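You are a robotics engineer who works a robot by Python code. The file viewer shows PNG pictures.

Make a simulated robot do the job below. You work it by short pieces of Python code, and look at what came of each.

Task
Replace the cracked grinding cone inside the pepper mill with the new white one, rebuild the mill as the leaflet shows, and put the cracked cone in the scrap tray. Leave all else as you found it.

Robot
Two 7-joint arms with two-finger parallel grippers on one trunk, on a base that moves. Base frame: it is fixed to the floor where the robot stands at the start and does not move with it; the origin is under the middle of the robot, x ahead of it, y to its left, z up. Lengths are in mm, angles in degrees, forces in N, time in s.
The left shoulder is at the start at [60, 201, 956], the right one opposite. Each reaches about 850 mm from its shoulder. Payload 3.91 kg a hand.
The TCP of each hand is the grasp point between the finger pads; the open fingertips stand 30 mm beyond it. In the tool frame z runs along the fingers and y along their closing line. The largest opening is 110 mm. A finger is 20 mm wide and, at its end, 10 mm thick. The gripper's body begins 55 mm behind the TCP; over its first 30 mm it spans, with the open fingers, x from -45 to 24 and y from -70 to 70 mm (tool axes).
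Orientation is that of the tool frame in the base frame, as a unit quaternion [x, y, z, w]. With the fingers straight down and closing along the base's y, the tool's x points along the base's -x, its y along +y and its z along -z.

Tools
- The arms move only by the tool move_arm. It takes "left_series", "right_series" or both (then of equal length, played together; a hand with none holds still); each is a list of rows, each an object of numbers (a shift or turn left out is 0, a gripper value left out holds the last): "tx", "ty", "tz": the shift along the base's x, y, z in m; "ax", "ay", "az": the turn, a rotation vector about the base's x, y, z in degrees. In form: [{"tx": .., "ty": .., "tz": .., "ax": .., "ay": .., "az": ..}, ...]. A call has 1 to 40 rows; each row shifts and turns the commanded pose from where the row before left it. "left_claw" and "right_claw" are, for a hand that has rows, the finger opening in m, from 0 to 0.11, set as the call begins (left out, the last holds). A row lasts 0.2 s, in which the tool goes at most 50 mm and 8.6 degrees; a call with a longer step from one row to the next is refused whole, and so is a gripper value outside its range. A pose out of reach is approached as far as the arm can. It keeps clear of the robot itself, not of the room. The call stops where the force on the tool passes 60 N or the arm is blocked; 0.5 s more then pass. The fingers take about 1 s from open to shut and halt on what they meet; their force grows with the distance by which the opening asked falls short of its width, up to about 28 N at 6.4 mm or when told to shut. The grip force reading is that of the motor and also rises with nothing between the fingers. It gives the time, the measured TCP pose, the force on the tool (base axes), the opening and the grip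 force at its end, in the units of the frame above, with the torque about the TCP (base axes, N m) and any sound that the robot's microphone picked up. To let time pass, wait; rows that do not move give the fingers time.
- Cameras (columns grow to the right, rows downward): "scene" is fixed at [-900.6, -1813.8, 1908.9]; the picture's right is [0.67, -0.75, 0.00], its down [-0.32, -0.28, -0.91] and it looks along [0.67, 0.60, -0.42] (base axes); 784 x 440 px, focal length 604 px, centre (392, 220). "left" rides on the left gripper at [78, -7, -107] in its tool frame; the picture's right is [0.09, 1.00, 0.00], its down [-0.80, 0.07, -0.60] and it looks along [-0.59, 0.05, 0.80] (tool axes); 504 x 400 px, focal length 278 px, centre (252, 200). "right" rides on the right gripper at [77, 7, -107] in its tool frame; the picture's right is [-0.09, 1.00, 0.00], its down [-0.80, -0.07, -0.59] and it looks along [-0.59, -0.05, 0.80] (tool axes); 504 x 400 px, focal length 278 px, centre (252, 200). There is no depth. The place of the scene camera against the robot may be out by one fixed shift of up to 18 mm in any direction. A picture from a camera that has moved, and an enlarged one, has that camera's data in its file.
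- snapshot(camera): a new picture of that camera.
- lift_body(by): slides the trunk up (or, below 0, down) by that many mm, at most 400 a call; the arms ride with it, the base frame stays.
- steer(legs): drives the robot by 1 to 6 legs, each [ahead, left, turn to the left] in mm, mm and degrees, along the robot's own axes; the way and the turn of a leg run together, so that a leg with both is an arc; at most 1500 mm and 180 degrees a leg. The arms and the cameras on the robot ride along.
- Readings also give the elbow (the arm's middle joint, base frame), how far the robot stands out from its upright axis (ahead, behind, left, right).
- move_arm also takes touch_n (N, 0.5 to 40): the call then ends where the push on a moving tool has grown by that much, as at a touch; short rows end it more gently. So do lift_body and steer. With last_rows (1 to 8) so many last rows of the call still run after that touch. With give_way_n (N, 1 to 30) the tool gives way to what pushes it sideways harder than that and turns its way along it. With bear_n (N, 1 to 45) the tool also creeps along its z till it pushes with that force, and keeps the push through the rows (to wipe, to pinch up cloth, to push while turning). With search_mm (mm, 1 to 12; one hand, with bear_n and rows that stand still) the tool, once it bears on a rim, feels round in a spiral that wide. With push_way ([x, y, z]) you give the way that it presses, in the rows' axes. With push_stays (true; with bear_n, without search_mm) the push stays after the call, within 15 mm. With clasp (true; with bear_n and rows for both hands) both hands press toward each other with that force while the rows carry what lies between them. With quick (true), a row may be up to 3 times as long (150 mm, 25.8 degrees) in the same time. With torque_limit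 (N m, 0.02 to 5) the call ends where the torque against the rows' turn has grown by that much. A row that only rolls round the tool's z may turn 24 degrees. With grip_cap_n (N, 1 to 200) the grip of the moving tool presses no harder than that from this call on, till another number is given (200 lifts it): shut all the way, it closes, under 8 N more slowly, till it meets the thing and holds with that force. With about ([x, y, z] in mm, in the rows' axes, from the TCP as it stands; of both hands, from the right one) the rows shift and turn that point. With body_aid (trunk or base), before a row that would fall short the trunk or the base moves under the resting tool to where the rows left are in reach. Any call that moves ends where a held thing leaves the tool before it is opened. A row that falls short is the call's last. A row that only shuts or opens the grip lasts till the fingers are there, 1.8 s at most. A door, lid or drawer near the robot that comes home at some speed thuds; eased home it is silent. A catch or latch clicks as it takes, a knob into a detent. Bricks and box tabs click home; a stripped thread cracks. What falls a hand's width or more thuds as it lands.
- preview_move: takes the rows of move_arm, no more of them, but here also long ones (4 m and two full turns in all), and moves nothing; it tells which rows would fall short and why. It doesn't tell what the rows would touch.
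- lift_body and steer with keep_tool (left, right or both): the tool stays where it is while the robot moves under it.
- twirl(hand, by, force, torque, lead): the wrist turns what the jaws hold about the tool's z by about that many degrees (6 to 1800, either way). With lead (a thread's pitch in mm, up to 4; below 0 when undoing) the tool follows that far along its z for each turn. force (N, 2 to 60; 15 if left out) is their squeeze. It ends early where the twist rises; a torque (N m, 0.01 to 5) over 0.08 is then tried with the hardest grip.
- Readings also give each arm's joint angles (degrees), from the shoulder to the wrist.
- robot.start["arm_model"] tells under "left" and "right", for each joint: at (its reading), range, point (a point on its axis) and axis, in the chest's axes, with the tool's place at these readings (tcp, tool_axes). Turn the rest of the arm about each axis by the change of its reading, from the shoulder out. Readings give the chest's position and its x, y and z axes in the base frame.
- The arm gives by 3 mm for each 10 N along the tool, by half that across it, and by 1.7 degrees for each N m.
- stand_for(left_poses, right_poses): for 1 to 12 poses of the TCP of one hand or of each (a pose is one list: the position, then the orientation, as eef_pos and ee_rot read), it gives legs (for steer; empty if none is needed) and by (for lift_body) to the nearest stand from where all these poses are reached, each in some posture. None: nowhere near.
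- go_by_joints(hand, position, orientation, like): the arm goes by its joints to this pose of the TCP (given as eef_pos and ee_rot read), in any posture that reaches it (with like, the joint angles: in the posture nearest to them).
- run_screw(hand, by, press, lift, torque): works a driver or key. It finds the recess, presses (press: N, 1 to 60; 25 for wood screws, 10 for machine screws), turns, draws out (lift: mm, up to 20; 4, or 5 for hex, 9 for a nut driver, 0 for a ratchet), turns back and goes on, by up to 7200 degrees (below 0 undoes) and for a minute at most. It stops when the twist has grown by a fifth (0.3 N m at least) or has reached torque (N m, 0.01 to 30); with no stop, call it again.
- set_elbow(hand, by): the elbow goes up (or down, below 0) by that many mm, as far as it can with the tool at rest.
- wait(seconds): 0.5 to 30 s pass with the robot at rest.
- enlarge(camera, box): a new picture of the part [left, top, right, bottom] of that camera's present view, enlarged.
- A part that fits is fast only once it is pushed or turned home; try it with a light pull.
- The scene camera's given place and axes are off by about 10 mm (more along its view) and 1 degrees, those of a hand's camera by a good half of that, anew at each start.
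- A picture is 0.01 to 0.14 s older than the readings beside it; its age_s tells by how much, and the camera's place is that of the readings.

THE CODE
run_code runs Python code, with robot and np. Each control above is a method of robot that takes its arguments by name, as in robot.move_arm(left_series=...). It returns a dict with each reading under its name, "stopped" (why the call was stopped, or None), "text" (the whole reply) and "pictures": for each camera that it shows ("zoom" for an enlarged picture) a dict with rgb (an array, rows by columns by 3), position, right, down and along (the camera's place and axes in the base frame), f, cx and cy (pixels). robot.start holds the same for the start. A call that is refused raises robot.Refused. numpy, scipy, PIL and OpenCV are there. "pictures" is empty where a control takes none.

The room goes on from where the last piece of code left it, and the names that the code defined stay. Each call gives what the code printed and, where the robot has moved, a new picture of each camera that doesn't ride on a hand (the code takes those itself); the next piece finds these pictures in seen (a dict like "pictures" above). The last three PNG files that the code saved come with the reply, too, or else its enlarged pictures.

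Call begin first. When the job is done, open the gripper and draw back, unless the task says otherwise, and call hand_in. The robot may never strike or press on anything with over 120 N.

Request:
begin()

```text
The code runs in /workdir/runs/start0.
t: 0.0
left_eef_pos: [504.7, 95.1, 1018.9]
left_ee_rot: [-0.001, 1.0, 0.001, -0.001]
left_force: [0.4, 0.4, 0.8]
left_ft_torque: [0.04, 0.01, -0.02]
left_finger_gap: 109.9
left_finger_force: 0.0
left_joint angles: [-23.6, 31.9, -0.4, 71.1, -18.2, 85.4, 26.0]
left_elbow: [224.5, 231.4, 1248.8]
right_eef_pos: [347.0, -280.2, 1071.1]
right_ee_rot: [0.0, 1.0, 0.001, -0.001]
right_force: [0.7, 0.4, 0.5]
right_ft_torque: [-0.01, 0.0, -0.01]
right_finger_gap: 110.0
right_finger_force: 0.1
right_joint angles: [-12.8, -4.1, -5.0, 95.7, -20.2, 91.1, 7.9]
right_elbow: [35.5, -320.9, 1270.3]
trunk travel left (down, up): [-400.0, 190.0]
robot x, y, heading: [-0.2, -1.1, 0.0]
stands out: [555.0, 287.0, 304.0, 388.0]
chest position: [1.1, -1.1, 955.8]
chest axes: [[1.0, 0.0, -0.0015], [0.0, 1.0, 0.0005], [0.0015, -0.0005, 1.0]]
at 0 s; pictures: scene
```

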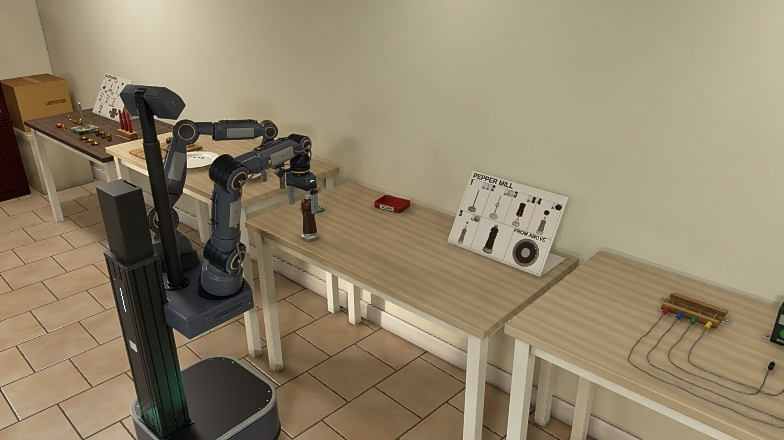

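```python
from PIL import Image
def save(p,name,scale=1):
    im=Image.fromarray(p['rgb'])
    if scale!=1: im=im.resize((int(im.width*scale),int(im.height*scale)),Image.LANCZOS)
    im.save(name)
r=robot.enlarge(camera='scene',box=[440,160,580,285]); print(r['text']); save(r['pictures']['zoom'],'a.png')
r=robot.enlarge(camera='scene',box=[270,160,420,260]); save(r['pictures']['zoom'],'b.png')
print(robot.start.keys())
print(robot.start['arm_model'])
```

```text
3.52 times; it has an f, cx and cy of its own
dict_keys(['stopped', 'text', 't', 'left_eef_pos', 'left_ee_rot', 'left_force', 'left_ft_torque', 'left_finger_gap', 'left_finger_force', 'left_joint angles', 'left_elbow', 'right_eef_pos', 'right_ee_rot', 'right_force', 'right_ft_torque', 'right_finger_gap', 'right_finger_force', 'right_joint angles', 'right_elbow', 'trunk travel left (down, up)', 'robot x, y, heading', 'stands out', 'chest position', 'chest axes', 'pictures', 'arm_model'])
{'left': {'at': [-23.56, 31.94, -0.38, 71.1, -18.24, 85.36, 26.05], 'range': [[-129.0, 129.0], [-84.0, 118.0], [-147.0, 147.0], [2.0, 152.0], [-164.0, 164.0], [-115.0, 115.0], [-172.0, 172.0]], 'point': [[58.8, 146.6, -150.9], [58.5, 201.8, 0.2], [107.6, 211.2, 88.5], [222.0, 233.2, 294.4], [311.4, 189.5, 286.5], [501.4, 96.6, 269.8], [501.6, 96.6, 199.8]], 'axis': [[-0.0014, 0.3433, 0.9392], [0.4002, 0.8609, -0.3141], [-0.4836, -0.0928, -0.8704], [0.395, 0.8642, -0.3115], [-0.8956, 0.4378, 0.0789], [0.4392, 0.8984, 0.0005], [-0.0021, 0.0005, 1.0]], 'slides': [False, False, False, False, False, False, False], 'tcp': [501.9, 96.5, 64.8], 'tool_axes': [[-1.0, 0.0, -0.0021], [0.0, 1.0, -0.0005], [0.0021, -0.0005, -1.0]]}, 'right': {'at': [-12.8, -4.11, -4.99, 95.7, -20.21, 91.14, 7.91], 'range': [[-129.0, 129.0], [-84.0, 118.0], [-147.0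, 147.0], [2.0, 152.0], [-164.0, 164.0], [-115.0, 115.0], [-172.0, 172.0]], 'point': [[58.8, -145.9, -150.8], [58.5, -201.0, 0.4], [51.3, -237.1, 94.9], [34.5, -321.5, 315.3], [133.3, -307.7, 317.5], [343.4, -278.6, 322.1], [343.6, -278.6, 252.1]], 'axis': [[0.0014, 0.3425, -0.9395], [-0.222, 0.9162, 0.3336], [-0.0713, -0.3565, 0.9316], [-0.1366, 0.9286, 0.3449], [0.9903, 0.1375, 0.0218], [-0.1375, 0.9905, -0.0005], [0.002, -0.0003, -1.0]], 'slides': [False, False, False, False, False, False, False], 'tcp': [343.8, -278.6, 117.1], 'tool_axes': [[-1.0, 0.0001, -0.002], [0.0001, 1.0, -0.0003], [0.002, -0.0003, -1.0]]}}
at 0 s; pictures: a.png, b.png
```

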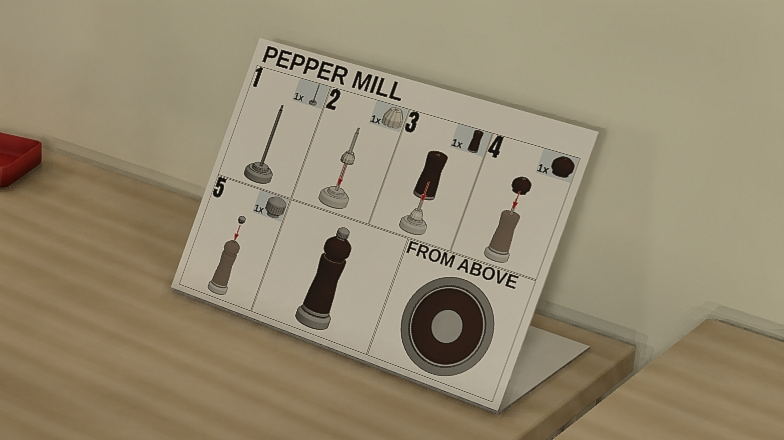

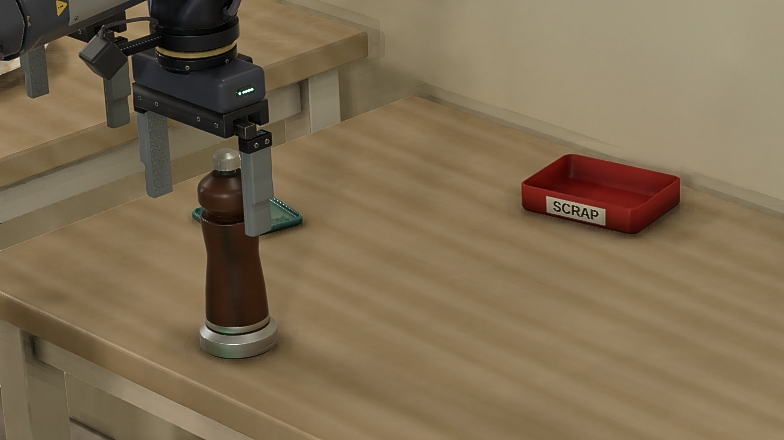

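```python
for c in ['left','right']:
    r=robot.snapshot(camera=c); p=r['pictures'][c]; save(p,c+'.png',2); print({k:v for k,v in p.items() if k!='rgb'})
print(r['text'])
```

```text
{'position': array([ 427.9,   88. , 1124.9]), 'right': array([-0.0888,  0.996 ,  0.0022]), 'down': array([0.8022, 0.0702, 0.5929]), 'along': array([ 0.5903,  0.0543, -0.8053]), 'f': 277.9, 'cx': 252.0, 'cy': 200.0, 'age_s': 0.049}
{'position': array([ 269.6, -273.4, 1178.3]), 'right': array([0.0885, 0.9961, 0.0015]), 'down': array([ 0.8024, -0.0721,  0.5925]), 'along': array([ 0.5903, -0.0513, -0.8055]), 'f': 277.9, 'cx': 252.0, 'cy': 200.0, 'age_s': 0.045}
taken
at 0 s; pictures: left.png, right.png
```

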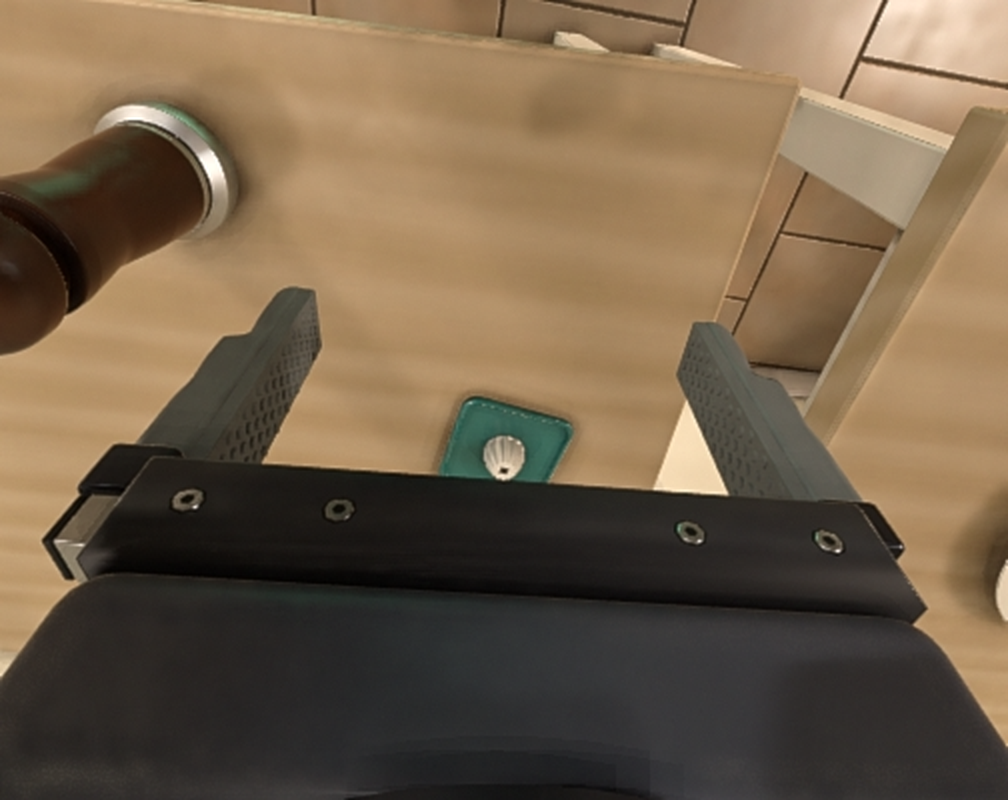

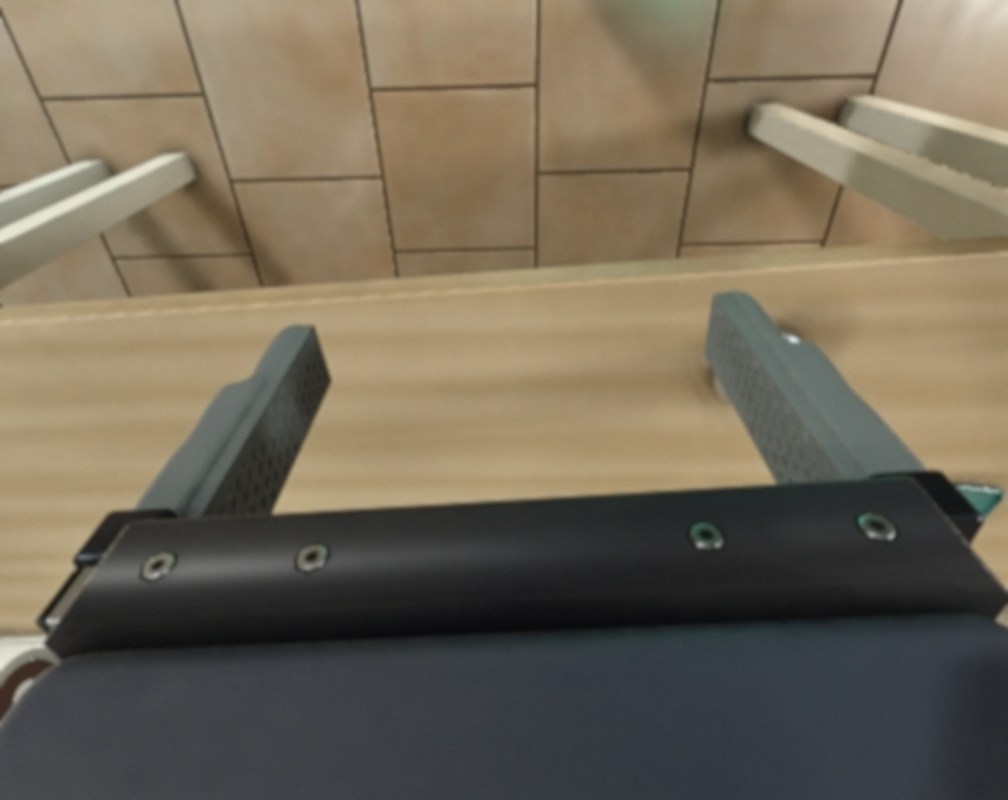

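```python
r=robot.enlarge(camera='scene',box=[462,165,532,225]); save(r['pictures']['zoom'],'a.png',1.5)
r=robot.enlarge(camera='scene',box=[505,175,575,235]); save(r['pictures']['zoom'],'b.png',1.5)
r=robot.enlarge(camera='scene',box=[445,205,555,275]); save(r['pictures']['zoom'],'c.png',1.5)
print({k:v for k,v in r['pictures']['zoom'].items() if k!='rgb'})
```

```text
{'position': array([ -900.6, -1813.8,  1908.9]), 'right': array([ 0.6666, -0.7454,  0.    ]), 'down': array([-0.3168, -0.2833, -0.9052]), 'along': array([ 0.6747,  0.6034, -0.425 ]), 'f': 3799.4, 'cx': -286.9, 'cy': 94.3, 'age_s': 0.075}
at 0 s; pictures: a.png, b.png, c.png
```

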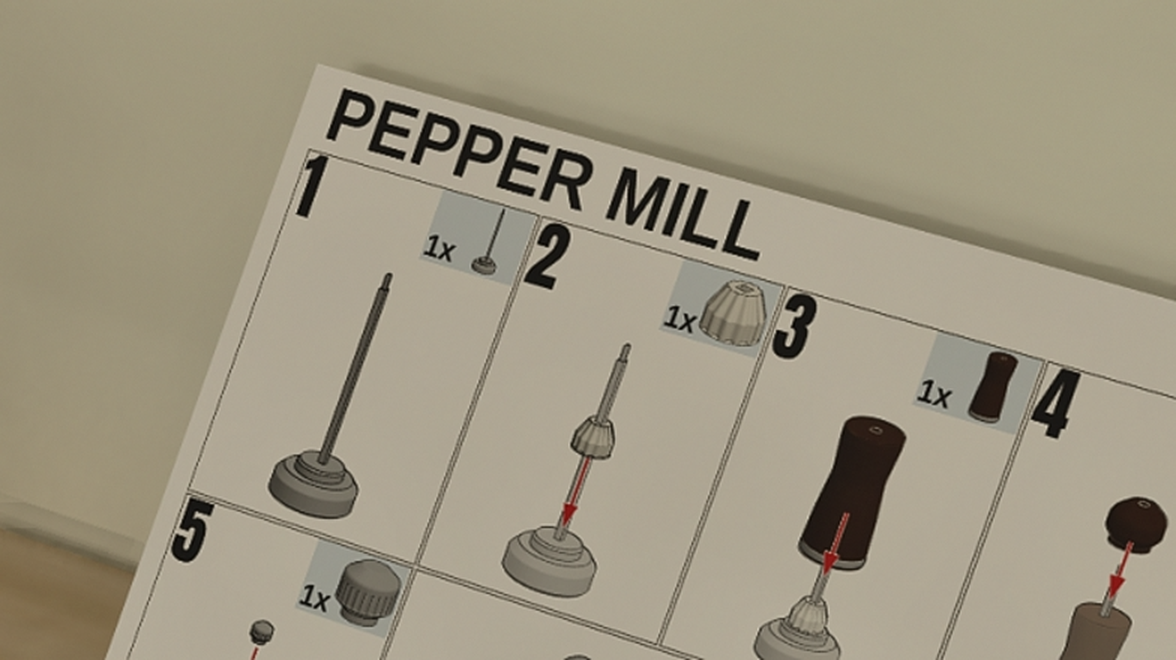

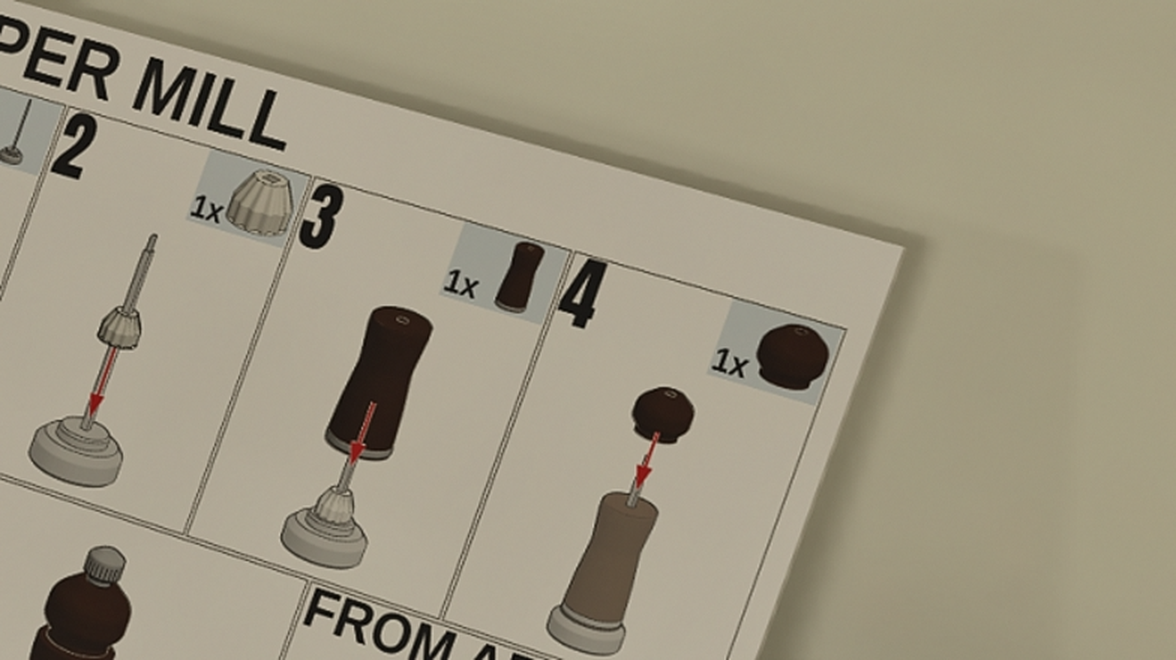

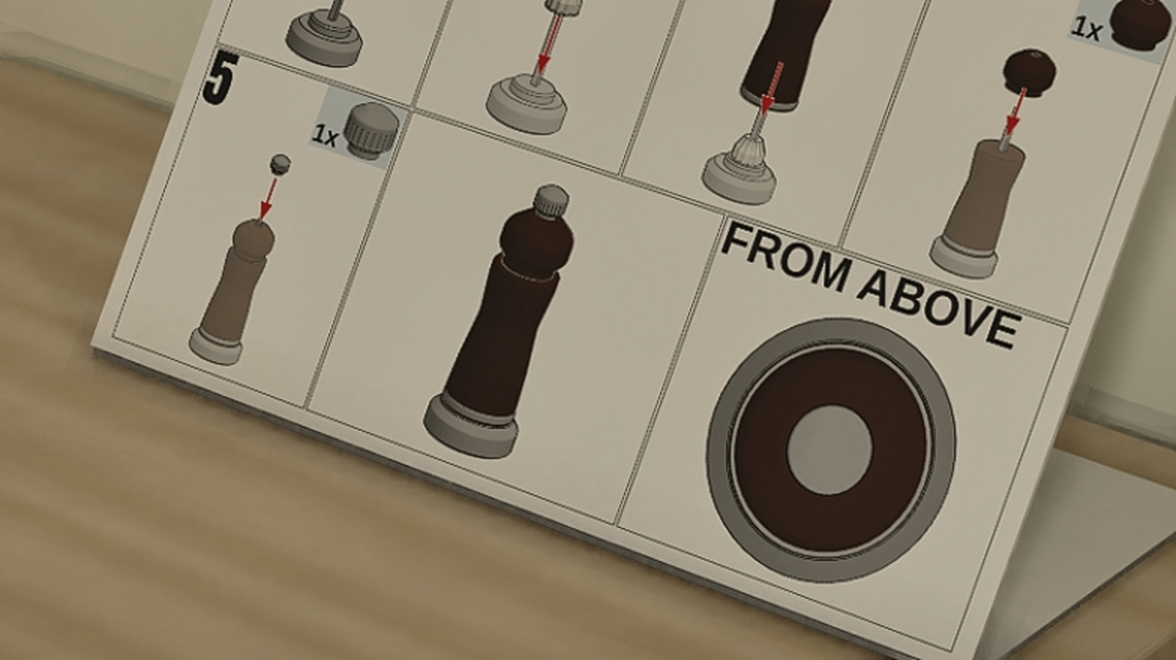

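```python
from scipy.spatial.transform import Rotation as Rot
import cv2
def ray(p,u,v):
    d=np.array(p['along'])+np.array(p['right'])*(u-p['cx'])/p['f']+np.array(p['down'])*(v-p['cy'])/p['f']
    return np.array(p['position'],float),d/np.linalg.norm(d)
def proj(p,X):
    d=np.array(X,float)-np.array(p['position']); z=d@np.array(p['along'])
    return np.array([p['cx']+p['f']*(d@np.array(p['right']))/z,p['cy']+p['f']*(d@np.array(p['down']))/z])
def onz(p,u,v,z):
    o,d=ray(p,u,v); return o+d*(z-o[2])/d[2]
def tri(rays):
    A=np.zeros((3,3));b=np.zeros(3)
    for o,d in rays:
        M=np.eye(3)-np.outer(d,d);A+=M;b+=M@o
    X=np.linalg.solve(A,b)
    return X,[float(np.linalg.norm(np.cross(X-o,d))) for o,d in rays]
pl=robot.snapshot(camera='left')['pictures']['left']
zs=robot.enlarge(camera='scene',box=[280,185,350,250])['pictures']['zoom']; save(zs,'a.png',1.5)
zl=robot.enlarge(camera='left',box=[0,30,150,190])['pictures']['zoom']; save(zl,'b.png',1.5)
zc=robot.enlarge(camera='left',box=[210,190,294,250])['pictures']['zoom']; save(zc,'c.png',1.5)
print(zs['rgb'].shape,zl['rgb'].shape,zc['rgb'].shape)
```

```text
(440, 784, 3) (400, 504, 3) (400, 504, 3)
at 0 s; pictures: a.png, b.png, c.png
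```

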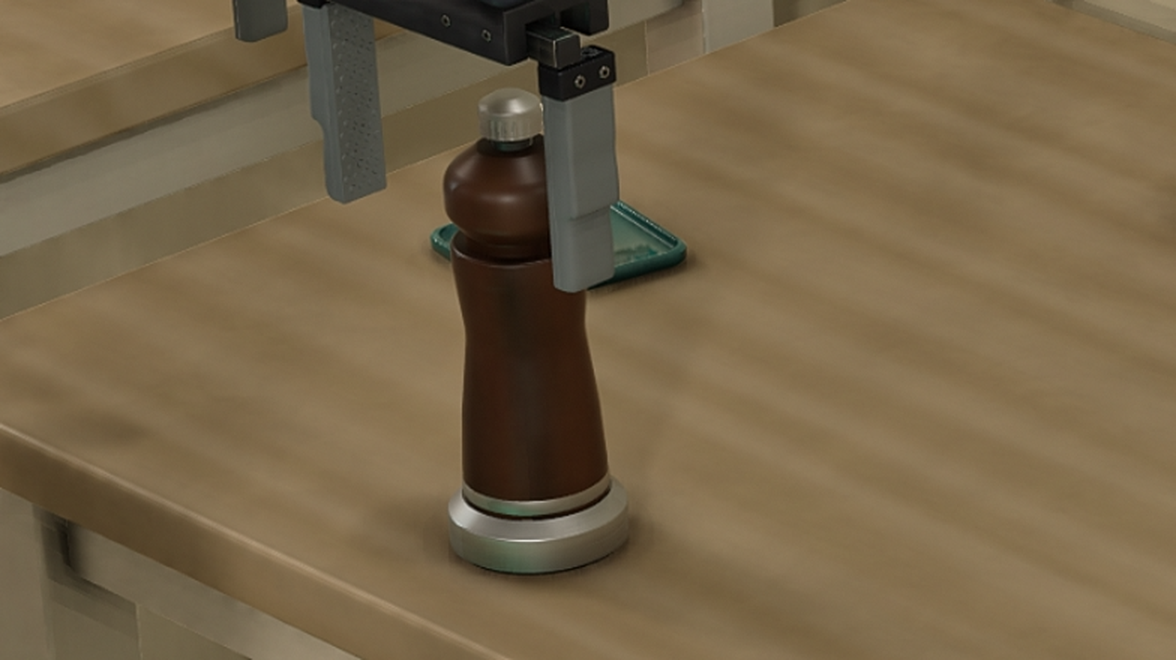

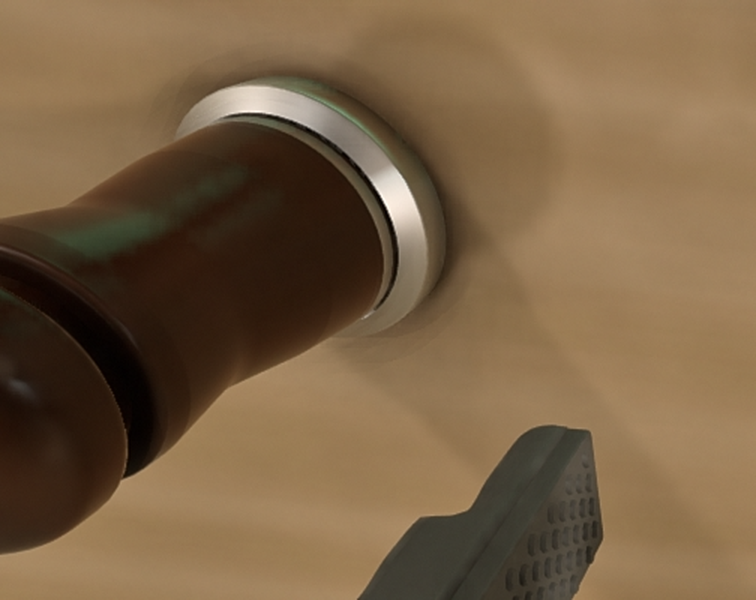

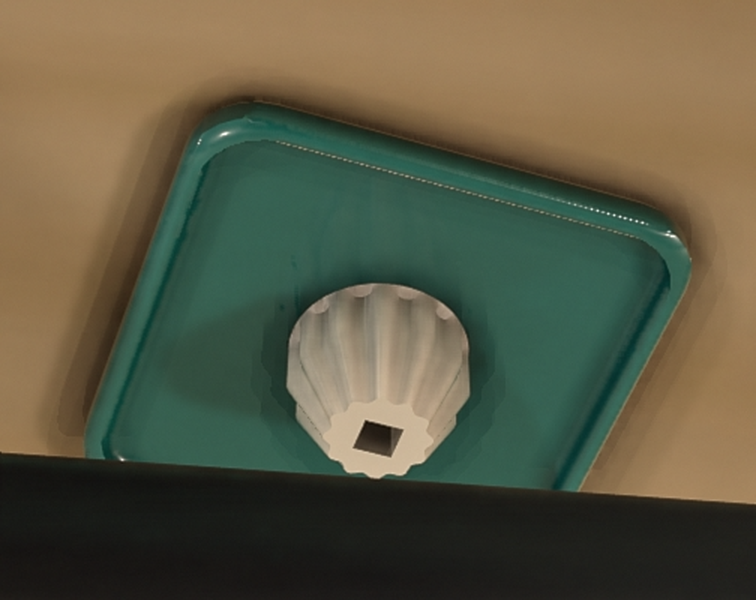

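```python
X,e=tri([ray(zs,539/1.5,520/1.5),ray(zl,308/1.5,205/1.5)]);print('base',X,e)
# tray corner (+x? -y): 
X2,e=tri([ray(zs,435/1.5,240/1.5),ray(zc,680/1.5,235/1.5)]);print(X2,e)
for z in [740,760,780,800]:
    print(z,onz(zl,308/1.5,205/1.5,z),onz(zs,539/1.5,520/1.5,z),onz(zc,378/1.5,360/1.5,z))
o,d=ray(zs,510/1.5,97/1.5); t=(np.linalg.norm(X[:2]-o[:2]))/np.linalg.norm(d[:2]); print('top',o+t*d)
for nm,v in [('knobbottom',140),('headwide',190),('bodytop',245),('waist',325),('bodybot',480),('basebottom',540)]:
    o,d=ray(zs,525/1.5,v/1.5); t=(np.linalg.norm(X[:2]-o[:2]))/np.linalg.norm(d[:2]); print(nm,o+t*d, t/zs['f']/1.5)
```

```text
base [523.58214062 -92.23998137 798.88953075] [0.8588588020919551, 0.8588588020920632]
[688.35060417 164.52952259 792.3366095 ] [2.600653458265557, 2.6006534582659055]
740 [ 541.82104654 -125.43491268  740.        ] [597.88664497  -1.19361583 740.        ] [771.08761795 119.39153795 740.        ]
760 [ 535.90153256 -114.34450413  760.        ] [572.24738336 -32.2074987  760.        ] [753.25505792 117.76038503 760.        ]
780 [ 529.98201858 -103.25409557  780.        ] [546.60812174 -63.22138157 780.        ] [735.42249788 116.12923211 780.        ]
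800 [524.0625046  -92.16368701 800.        ] [520.96886013 -94.23526443 800.        ] [717.58993784 114.49807919 800.        ]
top [522.48520848 -91.33311881 983.00072973]
knobbottom [526.12839268 -94.3495759  964.47645708] 0.3952318037853861
headwide [525.17762272 -93.56111021 943.21125647] 0.3965936562536372
bodytop [524.12312037 -92.68765687 919.63768205] 0.39813313825329794
waist [522.5728778  -91.40555409 885.00412439] 0.4004509890531616
bodybot [519.51262856 -88.88151218 816.71386574] 0.4052127607714772
basebottom [518.30748108 -87.89002913 789.84900898] 0.40715408822495053
at 0 s; pictures: none, as the robot has not moved
```

```python
ps=robot.snapshot(camera='scene')['pictures']['scene']
for nm,(u,v) in dict(scrap=(392,204),c1=(247,219),c2=(483,333),c3=(578,259),c4=(349,180),leafL=(447,243),leafR=(541,276)).items():
    print(nm,onz(ps,u,v,782).round())
for u,v in [(100,1),(250,20),(398,39),(345,200)]:
    print(onz(pl,u,v,782).round())
S={}
def upd(r):
    S.update({k:v for k,v in r.items() if k not in('pictures','text')}); return r
upd(robot.start)
def pose(h): return np.array(S[h+'_eef_pos'],float),Rot.from_quat(S[h+'_ee_rot'])
RD=Rot.from_quat([0,1,0,0])
def down(yaw=0,tilt=0):
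    # tilt>0: fingers swing toward the tool's -x side (away from camera)
    return Rot.from_euler('z',yaw,degrees=True)*Rot.from_euler('y',-tilt,degrees=True)*RD
def rows_to(p0,R0,p1,R1,step=35,astep=7,n=None):
    d=np.array(p1,float)-p0; rv=(R1*R0.inv()).as_rotvec(degrees=True)
    if n is None: n=int(max(1,np.ceil(np.linalg.norm(d)/step),np.ceil(np.linalg.norm(rv)/astep)))
    return [dict(tx=d[0]/n/1000,ty=d[1]/n/1000,tz=d[2]/n/1000,ax=rv[0]/n,ay=rv[1]/n,az=rv[2]/n) for _ in range(n)]
def brief(h,r=None):
    p,R=pose(h); print(h,'t',S['t'],'pos',p,'rv/down',(R*RD.inv()).as_euler('ZYX',degrees=True).round(2),'F',S[h+'_force'],'T',S[h+'_ft_torque'],'gap',S[h+'_finger_gap'],S[h+'_finger_force'],'STOP:' if S.get('stopped') else '',S.get('stopped') or '')
def extra(r):
    keys=('t:','left_','right_','trunk travel','robot x','stands out','chest ')
    L=[l for l in r['text'].split('\n') if not l.startswith(keys)]
    if L: print('  >>',' | '.join(L))
def mv(h,rows,claw=None,quiet=False,**kw):
    a={h+'_series':rows}
    if claw is not None: a[h+'_claw']=claw/1000
    r=upd(robot.move_arm(**a,**kw))
    if not quiet: brief(h); extra(r)
    return r
def goto(h,p,R=None,claw=None,step=35,astep=7,**kw):
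    p0,R0=pose(h)
    if R is None: R=R0
    rows=rows_to(p0,R0,p,R,step,astep)
    r=None
    for i in range(0,len(rows),40):
        r=mv(h,rows[i:i+40],claw,**kw)
        if r['stopped']: break
    return r
def prev(h,p,R):
    p0,R0=pose(h); r=robot.preview_move(**{h+'_series':rows_to(p0,R0,p,R,n=8)}); print(r['text'])
print(down(0,30).as_matrix().round(2))
print(robot.stand_for(left_poses=[[523,-92,980,0,1,0,0],[523,-92,1100,0,1,0,0],[725,115,805,0,1,0,0]]))
```

```text
scrap [1019.  -97.  782.]
c1 [471. 269. 782.]
c2 [ 457. -983.  782.]
c3 [1103. -985.  782.]
c4 [1100.  270.  782.]
leafL [ 873. -527.  782.]
leafR [ 892. -943.  782.]
[446. -63. 782.]
[448.  88. 782.]
[451. 248. 782.]
[667. 253. 782.]
[[-0.87  0.    0.5 ]
 [ 0.    1.    0.  ]
 [-0.5   0.   -0.87]]
{'stopped': None, 'text': 'legs: [[150.0, -75.0, 0.0]]\nby: 0.0', 'legs': [[150.0, -75.0, 0.0]], 'by': 0.0, 'pictures': {}}
at 0 s; pictures: scene
```

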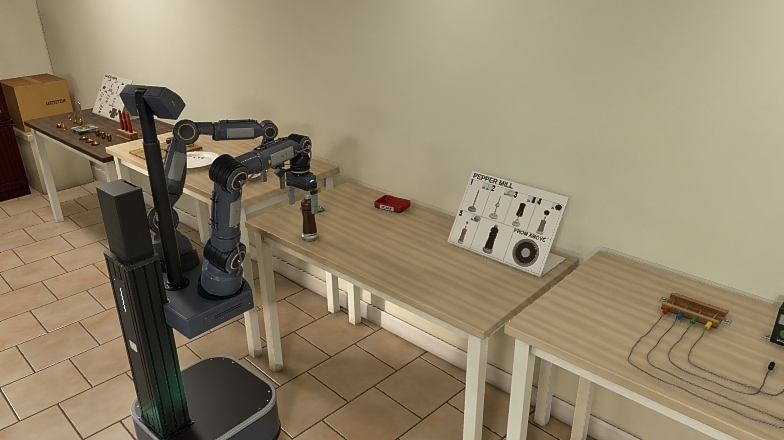

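```python
goto('left',[470,95,1120],down())
r=upd(robot.steer(legs=[[70,-70,0]])); print(r['text'])
def snap(c,name=None,scale=2):
    p=robot.snapshot(camera=c)['pictures'][c]
    p['pose']=pose(c) if c!='scene' else None
    if name: save(p,name,scale)
    return p
def zoom(c,box,name=None,scale=2):
    p=robot.enlarge(camera=c,box=[int(round(b)) for b in box])['pictures']['zoom']
    p['pose']=pose(c) if c!='scene' else None
    if name: save(p,name,scale)
    return p
p1=snap('left','a.png')
```

```text
left t 2.0 pos [ 469.1   93.8 1122.1] rv/down [0.11 0.11 0.11] F [-0.4, 0.3, 0.3] T [0.0, 0.0, 0.01] gap 109.9 0.0  
  >> left joints allow a turn about the tool's z of: [210.0, -160.0]
t: 3.6
left_eef_pos: [539.0, 23.1, 1122.1]
left_ee_rot: [-0.001, 1.0, 0.0, 0.0]
left_force: [1.1, 0.0, 0.2]
left_ft_torque: [-0.03, 0.02, 0.01]
left_finger_gap: 109.9
left_finger_force: 0.0
left_joint angles: [-28.7, 27.3, 0.7, 60.4, -18.0, 101.7, 27.0]
left_elbow: [266.8, 163.1, 1264.7]
right_eef_pos: [417.6, -351.7, 1071.1]
right_ee_rot: [0.0, 1.0, 0.001, -0.001]
right_force: [-0.1, 0.0, -0.5]
right_ft_torque: [0.0, -0.02, 0.03]
right_finger_gap: 110.0
right_finger_force: 0.1
right_joint angles: [-12.8, -4.0, -5.0, 95.6, -20.2, 91.2, 7.9]
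right_elbow: [106.7, -394.9, 1272.0]
trunk travel left (down, up): [-400.0, 190.0]
robot x, y, heading: [70.2, -69.1, 0.1]
stands out: [520.0, 287.0, 310.0, 388.0]
chest position: [70.8, -71.3, 956.3]
chest axes: [[1.0, -0.0001, -0.0013], [0.0001, 1.0, 0.0004], [0.0013, -0.0004, 1.0]]
at 4 s; pictures: scene, a.png
```

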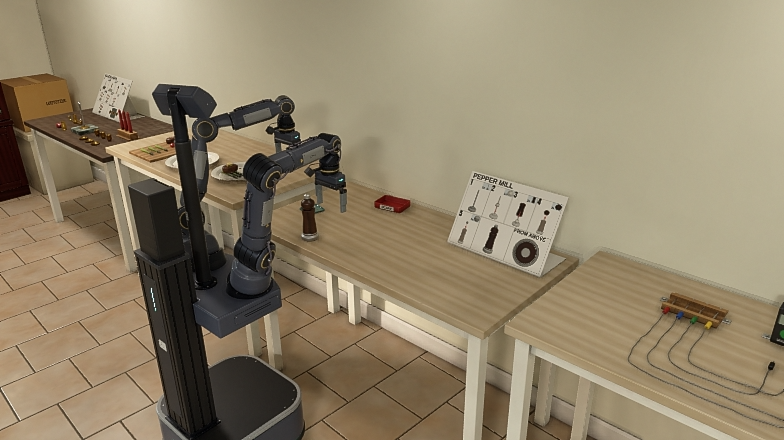

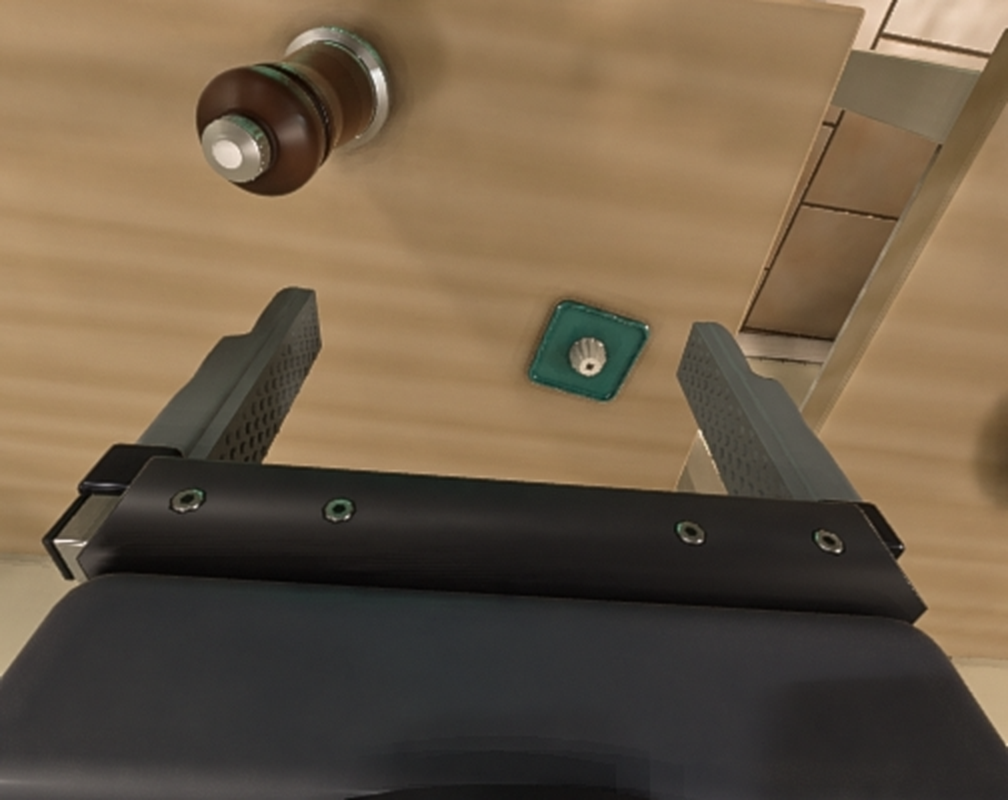

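```python
def fine(h,p,R=None,tol=0.35,n=3,**kw):
    if R is None: R=pose(h)[1]
    for i in range(n):
        p0,R0=pose(h)
        if np.linalg.norm(p0-p)<tol and np.degrees((R*R0.inv()).magnitude())<0.2: break
        r=mv(h,rows_to(p0,R0,p,R,step=10,astep=3),quiet=True,**kw)
        if r['stopped']: break
    brief(h)
def look(c,X,half=42,name=None,scale=1):
    p=snap(c); u,v=proj(p,X); W,H=(504,400) if c!='scene' else (784,440)
    hw=half; hh=half*H/W
    u=np.clip(u,hw,W-hw); v=np.clip(v,hh,H-hh)
    z=zoom(c,[u-hw,v-hh,u+hw,v+hh],name,scale); z['full']=p
    return z
def sheet(ims,name,cols=3,scale=1):
    ims=[i['rgb'] if isinstance(i,dict) else i for i in ims]
    h,w=ims[0].shape[:2]; rows=(len(ims)+cols-1)//cols
    A=np.zeros((rows*h,cols*w,3),np.uint8)
    for k,i in enumerate(ims): A[k//cols*h:(k//cols+1)*h,k%cols*w:(k%cols+1)*w]=i
    im=Image.fromarray(A)
    if scale!=1: im=im.resize((int(im.width*scale),int(im.height*scale)),Image.LANCZOS)
    im.save(name)
print(tri([ray(p1,227/2,153/2),ray(zs,510/1.5,97/1.5)]))
K=tri([ray(p1,227/2,153/2),ray(zs,510/1.5,97/1.5)])[0]
V=[look('left',K)]
for pos,yaw,tilt in [([523,-92,1050],0,0),([523,-92,1050],-60,0),([523,-92,1050],60,0),([523,-92,1110],0,0),([480,-60,1040],-35,30)]:
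    r=goto('left',pos,down(yaw,tilt))
    if r['stopped']: break
    V.append(look('left',K))
sheet(V,'a.png')
```

```text
(array([525.58815519, -91.14425187, 983.33280302]), [2.5325282533777864, 2.5325282533777895])
left t 4.9 pos [ 524.2  -92.  1052.3] rv/down [ 0.11 -0.    0.11] F [-0.4, 0.5, 0.0] T [-0.04, 0.0, 0.01] gap 109.9 0.1  
  >> left joints allow a turn about the tool's z of: [230.0, -180.0]
left t 7.1 pos [ 523.1  -90.3 1049.1] rv/down [-6.051e+01 -2.000e-02 -2.600e-01] F [1.0, 0.4, -1.2] T [0.03, 0.01, -0.01] gap 109.9 0.1  
  >> left joints allow a turn about the tool's z of: [170.0, -240.0]
left t 11.1 pos [ 522.6  -93.3 1047.7] rv/down [ 6.067e+01 -2.000e-02  2.600e-01] F [-0.4, 0.5, 0.5] T [0.01, -0.01, 0.02] gap 109.9 0.1  
  >> left joints allow a turn about the tool's z of: [290.0, -120.0]
left t 13.3 pos [ 524.3  -91.6 1109.4] rv/down [-0.34  0.11 -0.11] F [-0.6, -1.0, 0.2] T [0.0, -0.03, 0.01] gap 109.9 0.0  
  >> left joints allow a turn about the tool's z of: [230.0, -150.0]
left t 15.2 pos [ 478.9  -62.3 1042.4] rv/down [-34.99 -30.11   0.13] F [-0.8, 0.2, 0.8] T [-0.01, -0.01, 0.04] gap 109.9 0.1  
  >> left joints allow a turn about the tool's z of: [190.0, -160.0]
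at 15 s; pictures: scene, a.png
```

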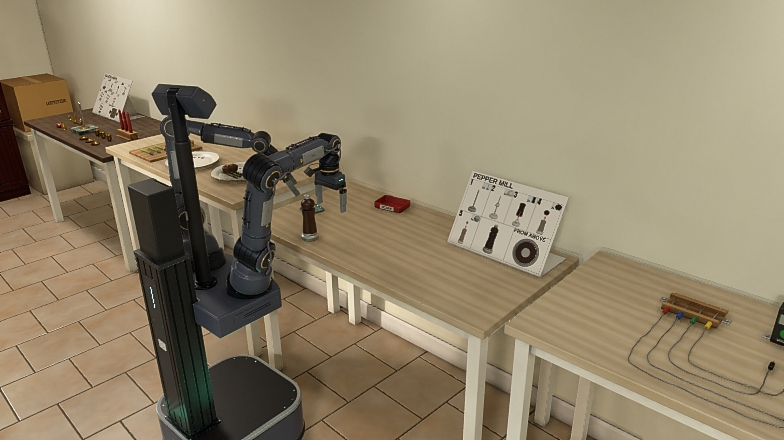

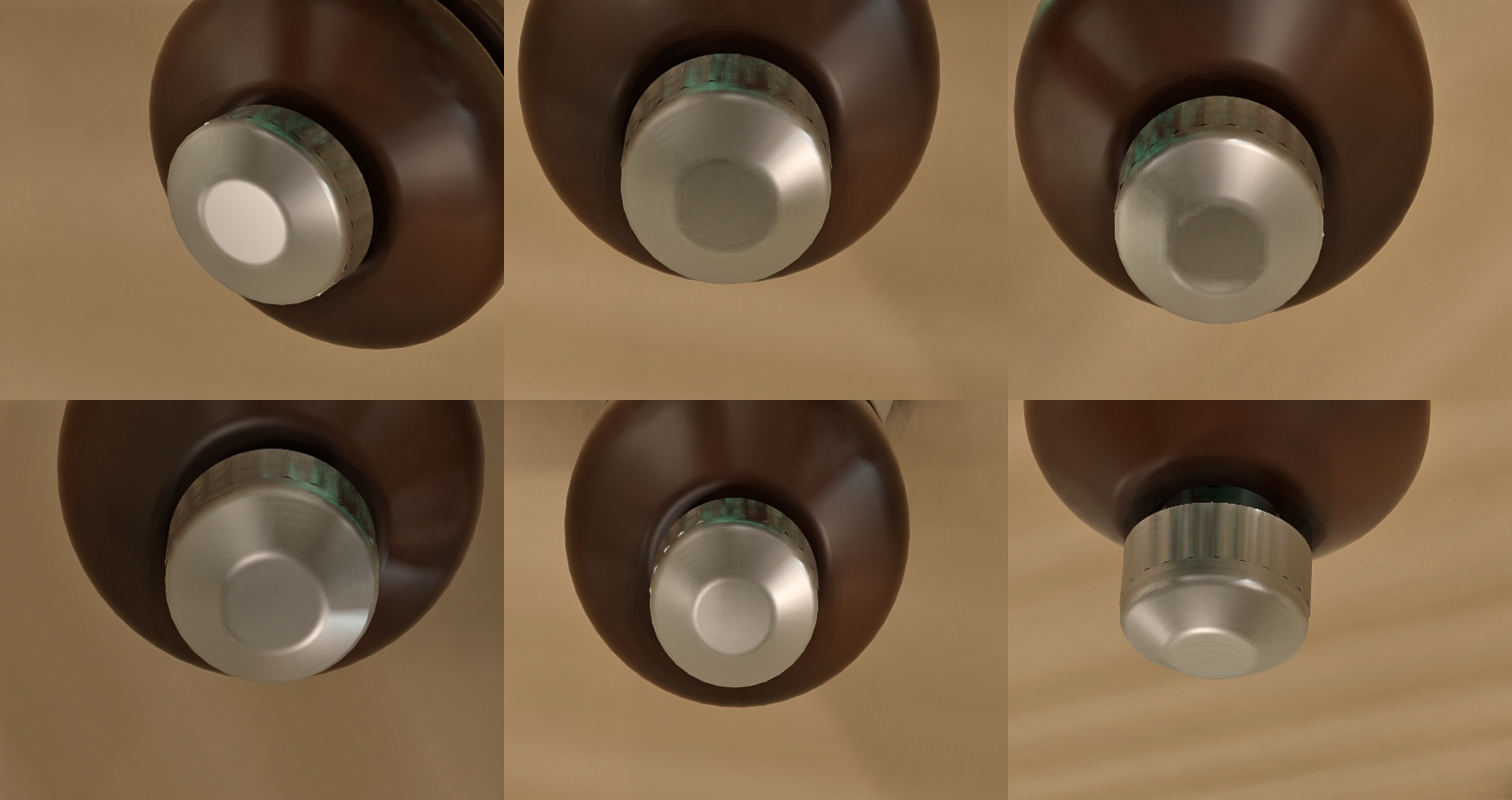

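```python
kpx=[(245,222),(222,204),(210,246),(274,200),(229,216),(205,253)]
print(tri([ray(v,*q) for v,q in zip(V,kpx)]))
C,e=tri([ray(zc,378/1.5,438/1.5),ray(p1,589/2,366/2)]);print(C,e)
goto('left',[520,20,1060],down(-10,30))
VC=[]
for pos,yaw,tilt in [([650,110,920],0,20),([660,115,860],0,50),([670,70,860],40,45),([660,150,860],-35,45)]:
    prev('left',pos,down(yaw,tilt))
```

```text
(array([523.84304677, -93.76507779, 990.65696399]), [5.035162021597431, 0.9603553376995689, 1.7940506409470338, 1.8570701602319568, 1.5692373287490633, 2.2351580492823033])
[727.83699142 115.42713505 808.71502649] [0.04443747094052907, 0.04443747094052523]
left t 16.5 pos [ 518.6   22.7 1059.6] rv/down [ -9.78 -29.68  -0.26] F [0.6, 0.6, 0.1] T [0.0, 0.01, -0.01] gap 109.9 0.1  
  >> left joints allow a turn about the tool's z of: [200.0, -140.0]
every row is in reach
every row is in reach
every row is in reach
every row is in reach
at 16 s; pictures: scene
```

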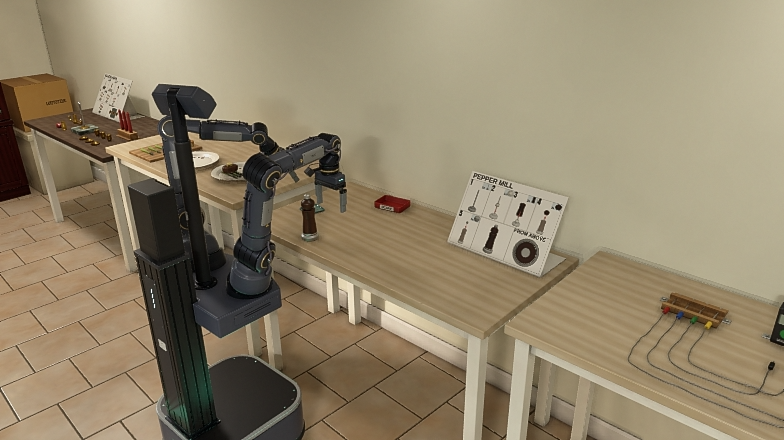

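```python
goto('left',[600,110,1000],down(0,25))
for pos,yaw,tilt in [([690,115,900],0,20),([700,120,850],0,55),([700,140,850],-40,45),([680,170,900],-5,30)]:
    r=goto('left',pos,down(yaw,tilt))
    if r['stopped']: break
    VC.append(look('left',C))
f1=zoom('left',[110,130,194,196]); f2=zoom('left',[310,145,394,211])
sheet(VC+[f1,f2],'a.png')
```

```text
left t 17.9 pos [ 600.   109.  1000.3] rv/down [ -0.5  -25.43   0.11] F [0.8, -0.3, -0.2] T [0.02, -0.03, 0.03] gap 109.9 0.1  
  >> left joints allow a turn about the tool's z of: [210.0, -210.0]
left t 20.1 pos [689.2 113.2 899. ] rv/down [  0.14 -19.81  -0.14] F [-0.5, 0.1, 0.5] T [-0.02, -0.02, -0.01] gap 109.9 0.2  
  >> left joints allow a turn about the tool's z of: [210.0, -200.0]
left t 21.9 pos [701.6 122.7 850.8] rv/down [  0.45 -54.92  -0.36] F [-0.6, -0.4, -0.1] T [-0.04, -0.01, -0.01] gap 109.9 0.0  
  >> left joints allow a turn about the tool's z of: [300.0, -320.0]
left t 23.7 pos [700.4 139.3 850. ] rv/down [-40.19 -44.9    0.16] F [-0.1, 0.4, -0.1] T [-0.04, -0.04, -0.01] gap 109.9 0.0  
  >> left joints allow a turn about the tool's z of: [280.0, -100.0]
left t 25.4 pos [680.3 169.4 899.4] rv/down [ -5.   -30.3    0.05] F [0.2, 0.7, -0.2] T [-0.01, 0.0, 0.02] gap 109.9 0.2  
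  >> left joints allow a turn about the tool's z of: [330.0, -50.0]
at 25 s; pictures: scene, a.png
```

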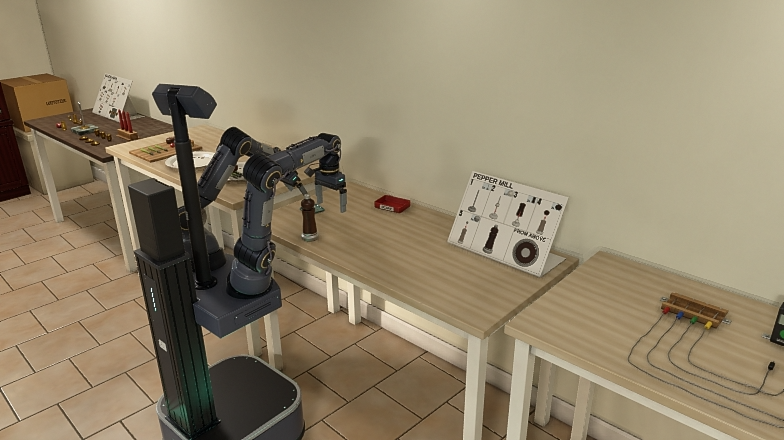

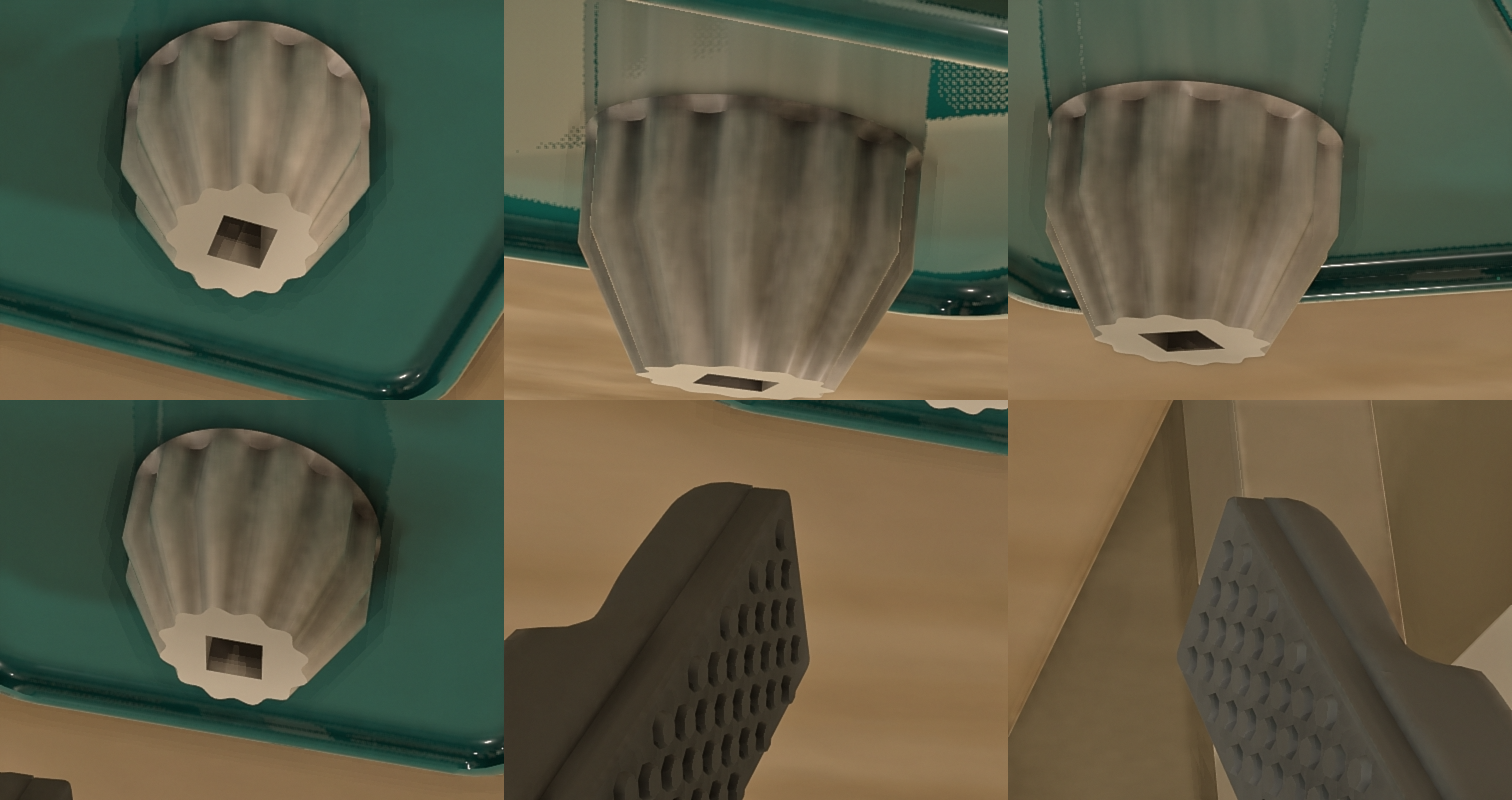

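```python
from scipy.optimize import least_squares
st=(np.array(robot.start['left_eef_pos'],float),Rot.from_quat(robot.start['left_ee_rot']))
for q in (pl,zl,zc): q['pose']=st
def corr(p,x):
    # corrected camera; x: 3 shift + 3 rotvec(deg) in tool frame
    P,R=p['pose']; q=dict(p); dR=R*Rot.from_rotvec(x[3:6],degrees=True)*R.inv()
    q['position']=np.array(p['position'])+R.apply(x[:3])
    for k in('right','down','along'): q[k]=dR.apply(p[k])
    return q
obs=[(v,'K',q) for v,q in zip(V,kpx)]
obs+=[(VC[0],'C',(242,241.7)),(VC[1],'C',(231.5,382.2)),(VC[2],'C',(172.5,341)),(VC[3],'C',(234.2,257.5)),(zc,'C',(378.3/1.5,438.3/1.5))]
def res(x,show=False):
    r=[]
    pts=dict(K=x[6:9],C=x[9:12])
    for p,n,q in obs:
        c=corr(p,x); o,d=ray(c,*q); w=pts[n]-o; e=w-d*(w@d); r+=list(e/0.4)
        if show: print(n,e.round(2))
    a,b,zz=x[12:15]
    for p,q,T in [(f1,(285,90),[a,-55,zz]),(f1,(305,262),[-a,-55,zz]),(f2,(223,97),[a,55,zz]),(f2,(169,256),[-a,55,zz])]:
        P,R=p['pose']; c=corr(p,x); o,d=ray(c,*q); w=P+R.apply(T)-o; e=w-d*(w@d); r+=list(e/0.4)
        if show: print('f',R.inv().apply(e).round(2))
    r+=list(x[:3]/4)+list(x[3:6]/0.5)+[(a-9.5)/1,b,(zz-29.5)/1]
    return np.array(r)
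sol=least_squares(res,np.r_[np.zeros(6),K,C,10,0,30]); print(sol.x.round(2)); res(sol.x,True)
print(np.sqrt(np.diag(np.linalg.inv(sol.jac.T@sol.jac))).round(2))
XL=sol.x[:6]; K=sol.x[6:9]; C=sol.x[9:12]
```

```text
[ 5.0200e+00 -1.7000e-01 -1.2120e+01  1.5000e-01  3.0000e-02 -4.0000e-02
  5.2253e+02 -9.4670e+01  9.9384e+02  7.1663e+02  1.1445e+02  8.2776e+02
  9.5700e+00  0.0000e+00  2.8840e+01]
K [-1.26 -0.54 -0.09]
K [0.42 0.04 0.2 ]
K [0.25 0.15 0.  ]
K [ 0.84 -0.34  0.01]
K [-0.79  0.03 -0.28]
K [0.54 0.66 0.16]
C [-0.3   0.49 -0.26]
C [-0.09  0.22 -0.62]
C [-0.37 -0.29 -0.34]
C [ 0.4  -0.77  0.85]
C [0.36 0.36 0.38]
f [-0.46  0.65 -0.02]
f [-0.42  0.73 -0.03]
f [-0.24 -0.56  0.12]
f [-0.27 -0.47  0.03]
[0.41 0.43 0.9  0.14 0.12 0.1  0.25 0.25 0.71 0.5  0.29 0.52 0.22 1.
 0.79]
at 25 s; pictures: none, as the robot has not moved
```

```python
def ray2(p,u,v,x):
    c=corr(p,x); a=(u-p['cx'])/p['f']; b=(v-p['cy'])/p['f']
    s=(1+x[6]+x[7]*(a*a+b*b))
    d=c['along']+c['right']*a*s+c['down']*b*s
    return c['position'],d/np.linalg.norm(d)
def res2(x,show=False,pf=0.03,pk=0.1):
    r=[]
    pts=dict(K=x[8:11],C=x[11:14])
    for p,n,q in obs:
        o,d=ray2(p,*q,x); w=pts[n]-o; e=w-d*(w@d); r+=list(e/0.4)
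        if show: print(n,e.round(2))
    a,b,zz=x[14:17]
    for p,q,T in [(f1,(285,90),[a,-55,zz]),(f1,(305,262),[-a,-55,zz]),(f2,(223,97),[a,55,zz]),(f2,(169,256),[-a,55,zz])]:
        P,R=p['pose']; o,d=ray2(p,*q,x); w=P+R.apply(T)-o; e=w-d*(w@d); r+=list(e/0.4)
        if show: print('f',R.inv().apply(e).round(2))
    r+=list(x[:3]/5)+list(x[3:6]/0.5)+[(a-9.5)/1,b,(zz-29.5)/1,x[6]/pf,x[7]/pk]
    return np.array(r)
np.set_printoptions(suppress=True,linewidth=150)
for pf,pk in [(1e-5,1e-5),(0.05,1e-5),(1e-5,0.1),(0.05,0.1)]:
    s2=least_squares(lambda x:res2(x,False,pf,pk),np.r_[np.zeros(8),K,C,10,0,30]); print(s2.cost,s2.x.round(3))
res2(s2.x,True);
```

```text
33.4798401351862 [  5.002  -0.18  -12.339   0.141   0.046  -0.042   0.      0.    522.522 -94.669 993.948 716.618 114.446 827.84    9.568   0.     28.689]
16.775001683680777 [ -2.219   0.067  -2.44    0.076   0.235  -0.121   0.062   0.    522.013 -94.767 993.343 716.305 114.603 827.703   9.402   0.     29.646]
22.400535979378827 [  4.207  -0.323  -8.71    0.099  -0.271  -0.174   0.      0.067 522.303 -94.716 994.467 717.021 114.69  827.759   9.556   0.     29.692]
15.45785042730113 [ -1.135  -0.039  -2.879   0.071   0.062  -0.161   0.05    0.03  522.023 -94.765 993.691 716.539 114.675 827.691   9.43    0.     29.885]
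K [-0.33  0.22 -0.18]
K [ 0.15 -0.09  0.06]
K [-0.17 -0.09 -0.01]
K [ 0.39 -0.26 -0.04]
K [-0.45 -0.08 -0.15]
K [0.41 0.29 0.32]
C [-0.12  0.74 -0.08]
C [-0.12  0.33 -0.75]
C [-0.33 -0.3  -0.21]
C [ 0.61 -0.71  1.07]
C [-0.03 -0.06 -0.04]
f [-0.11  0.05 -0.04]
f [-0.1   0.2   0.01]
f [-0.04 -0.01 -0.01]
f [-0.06 -0.03 -0.02]
at 25 s; pictures: none, as the robot has not moved
```

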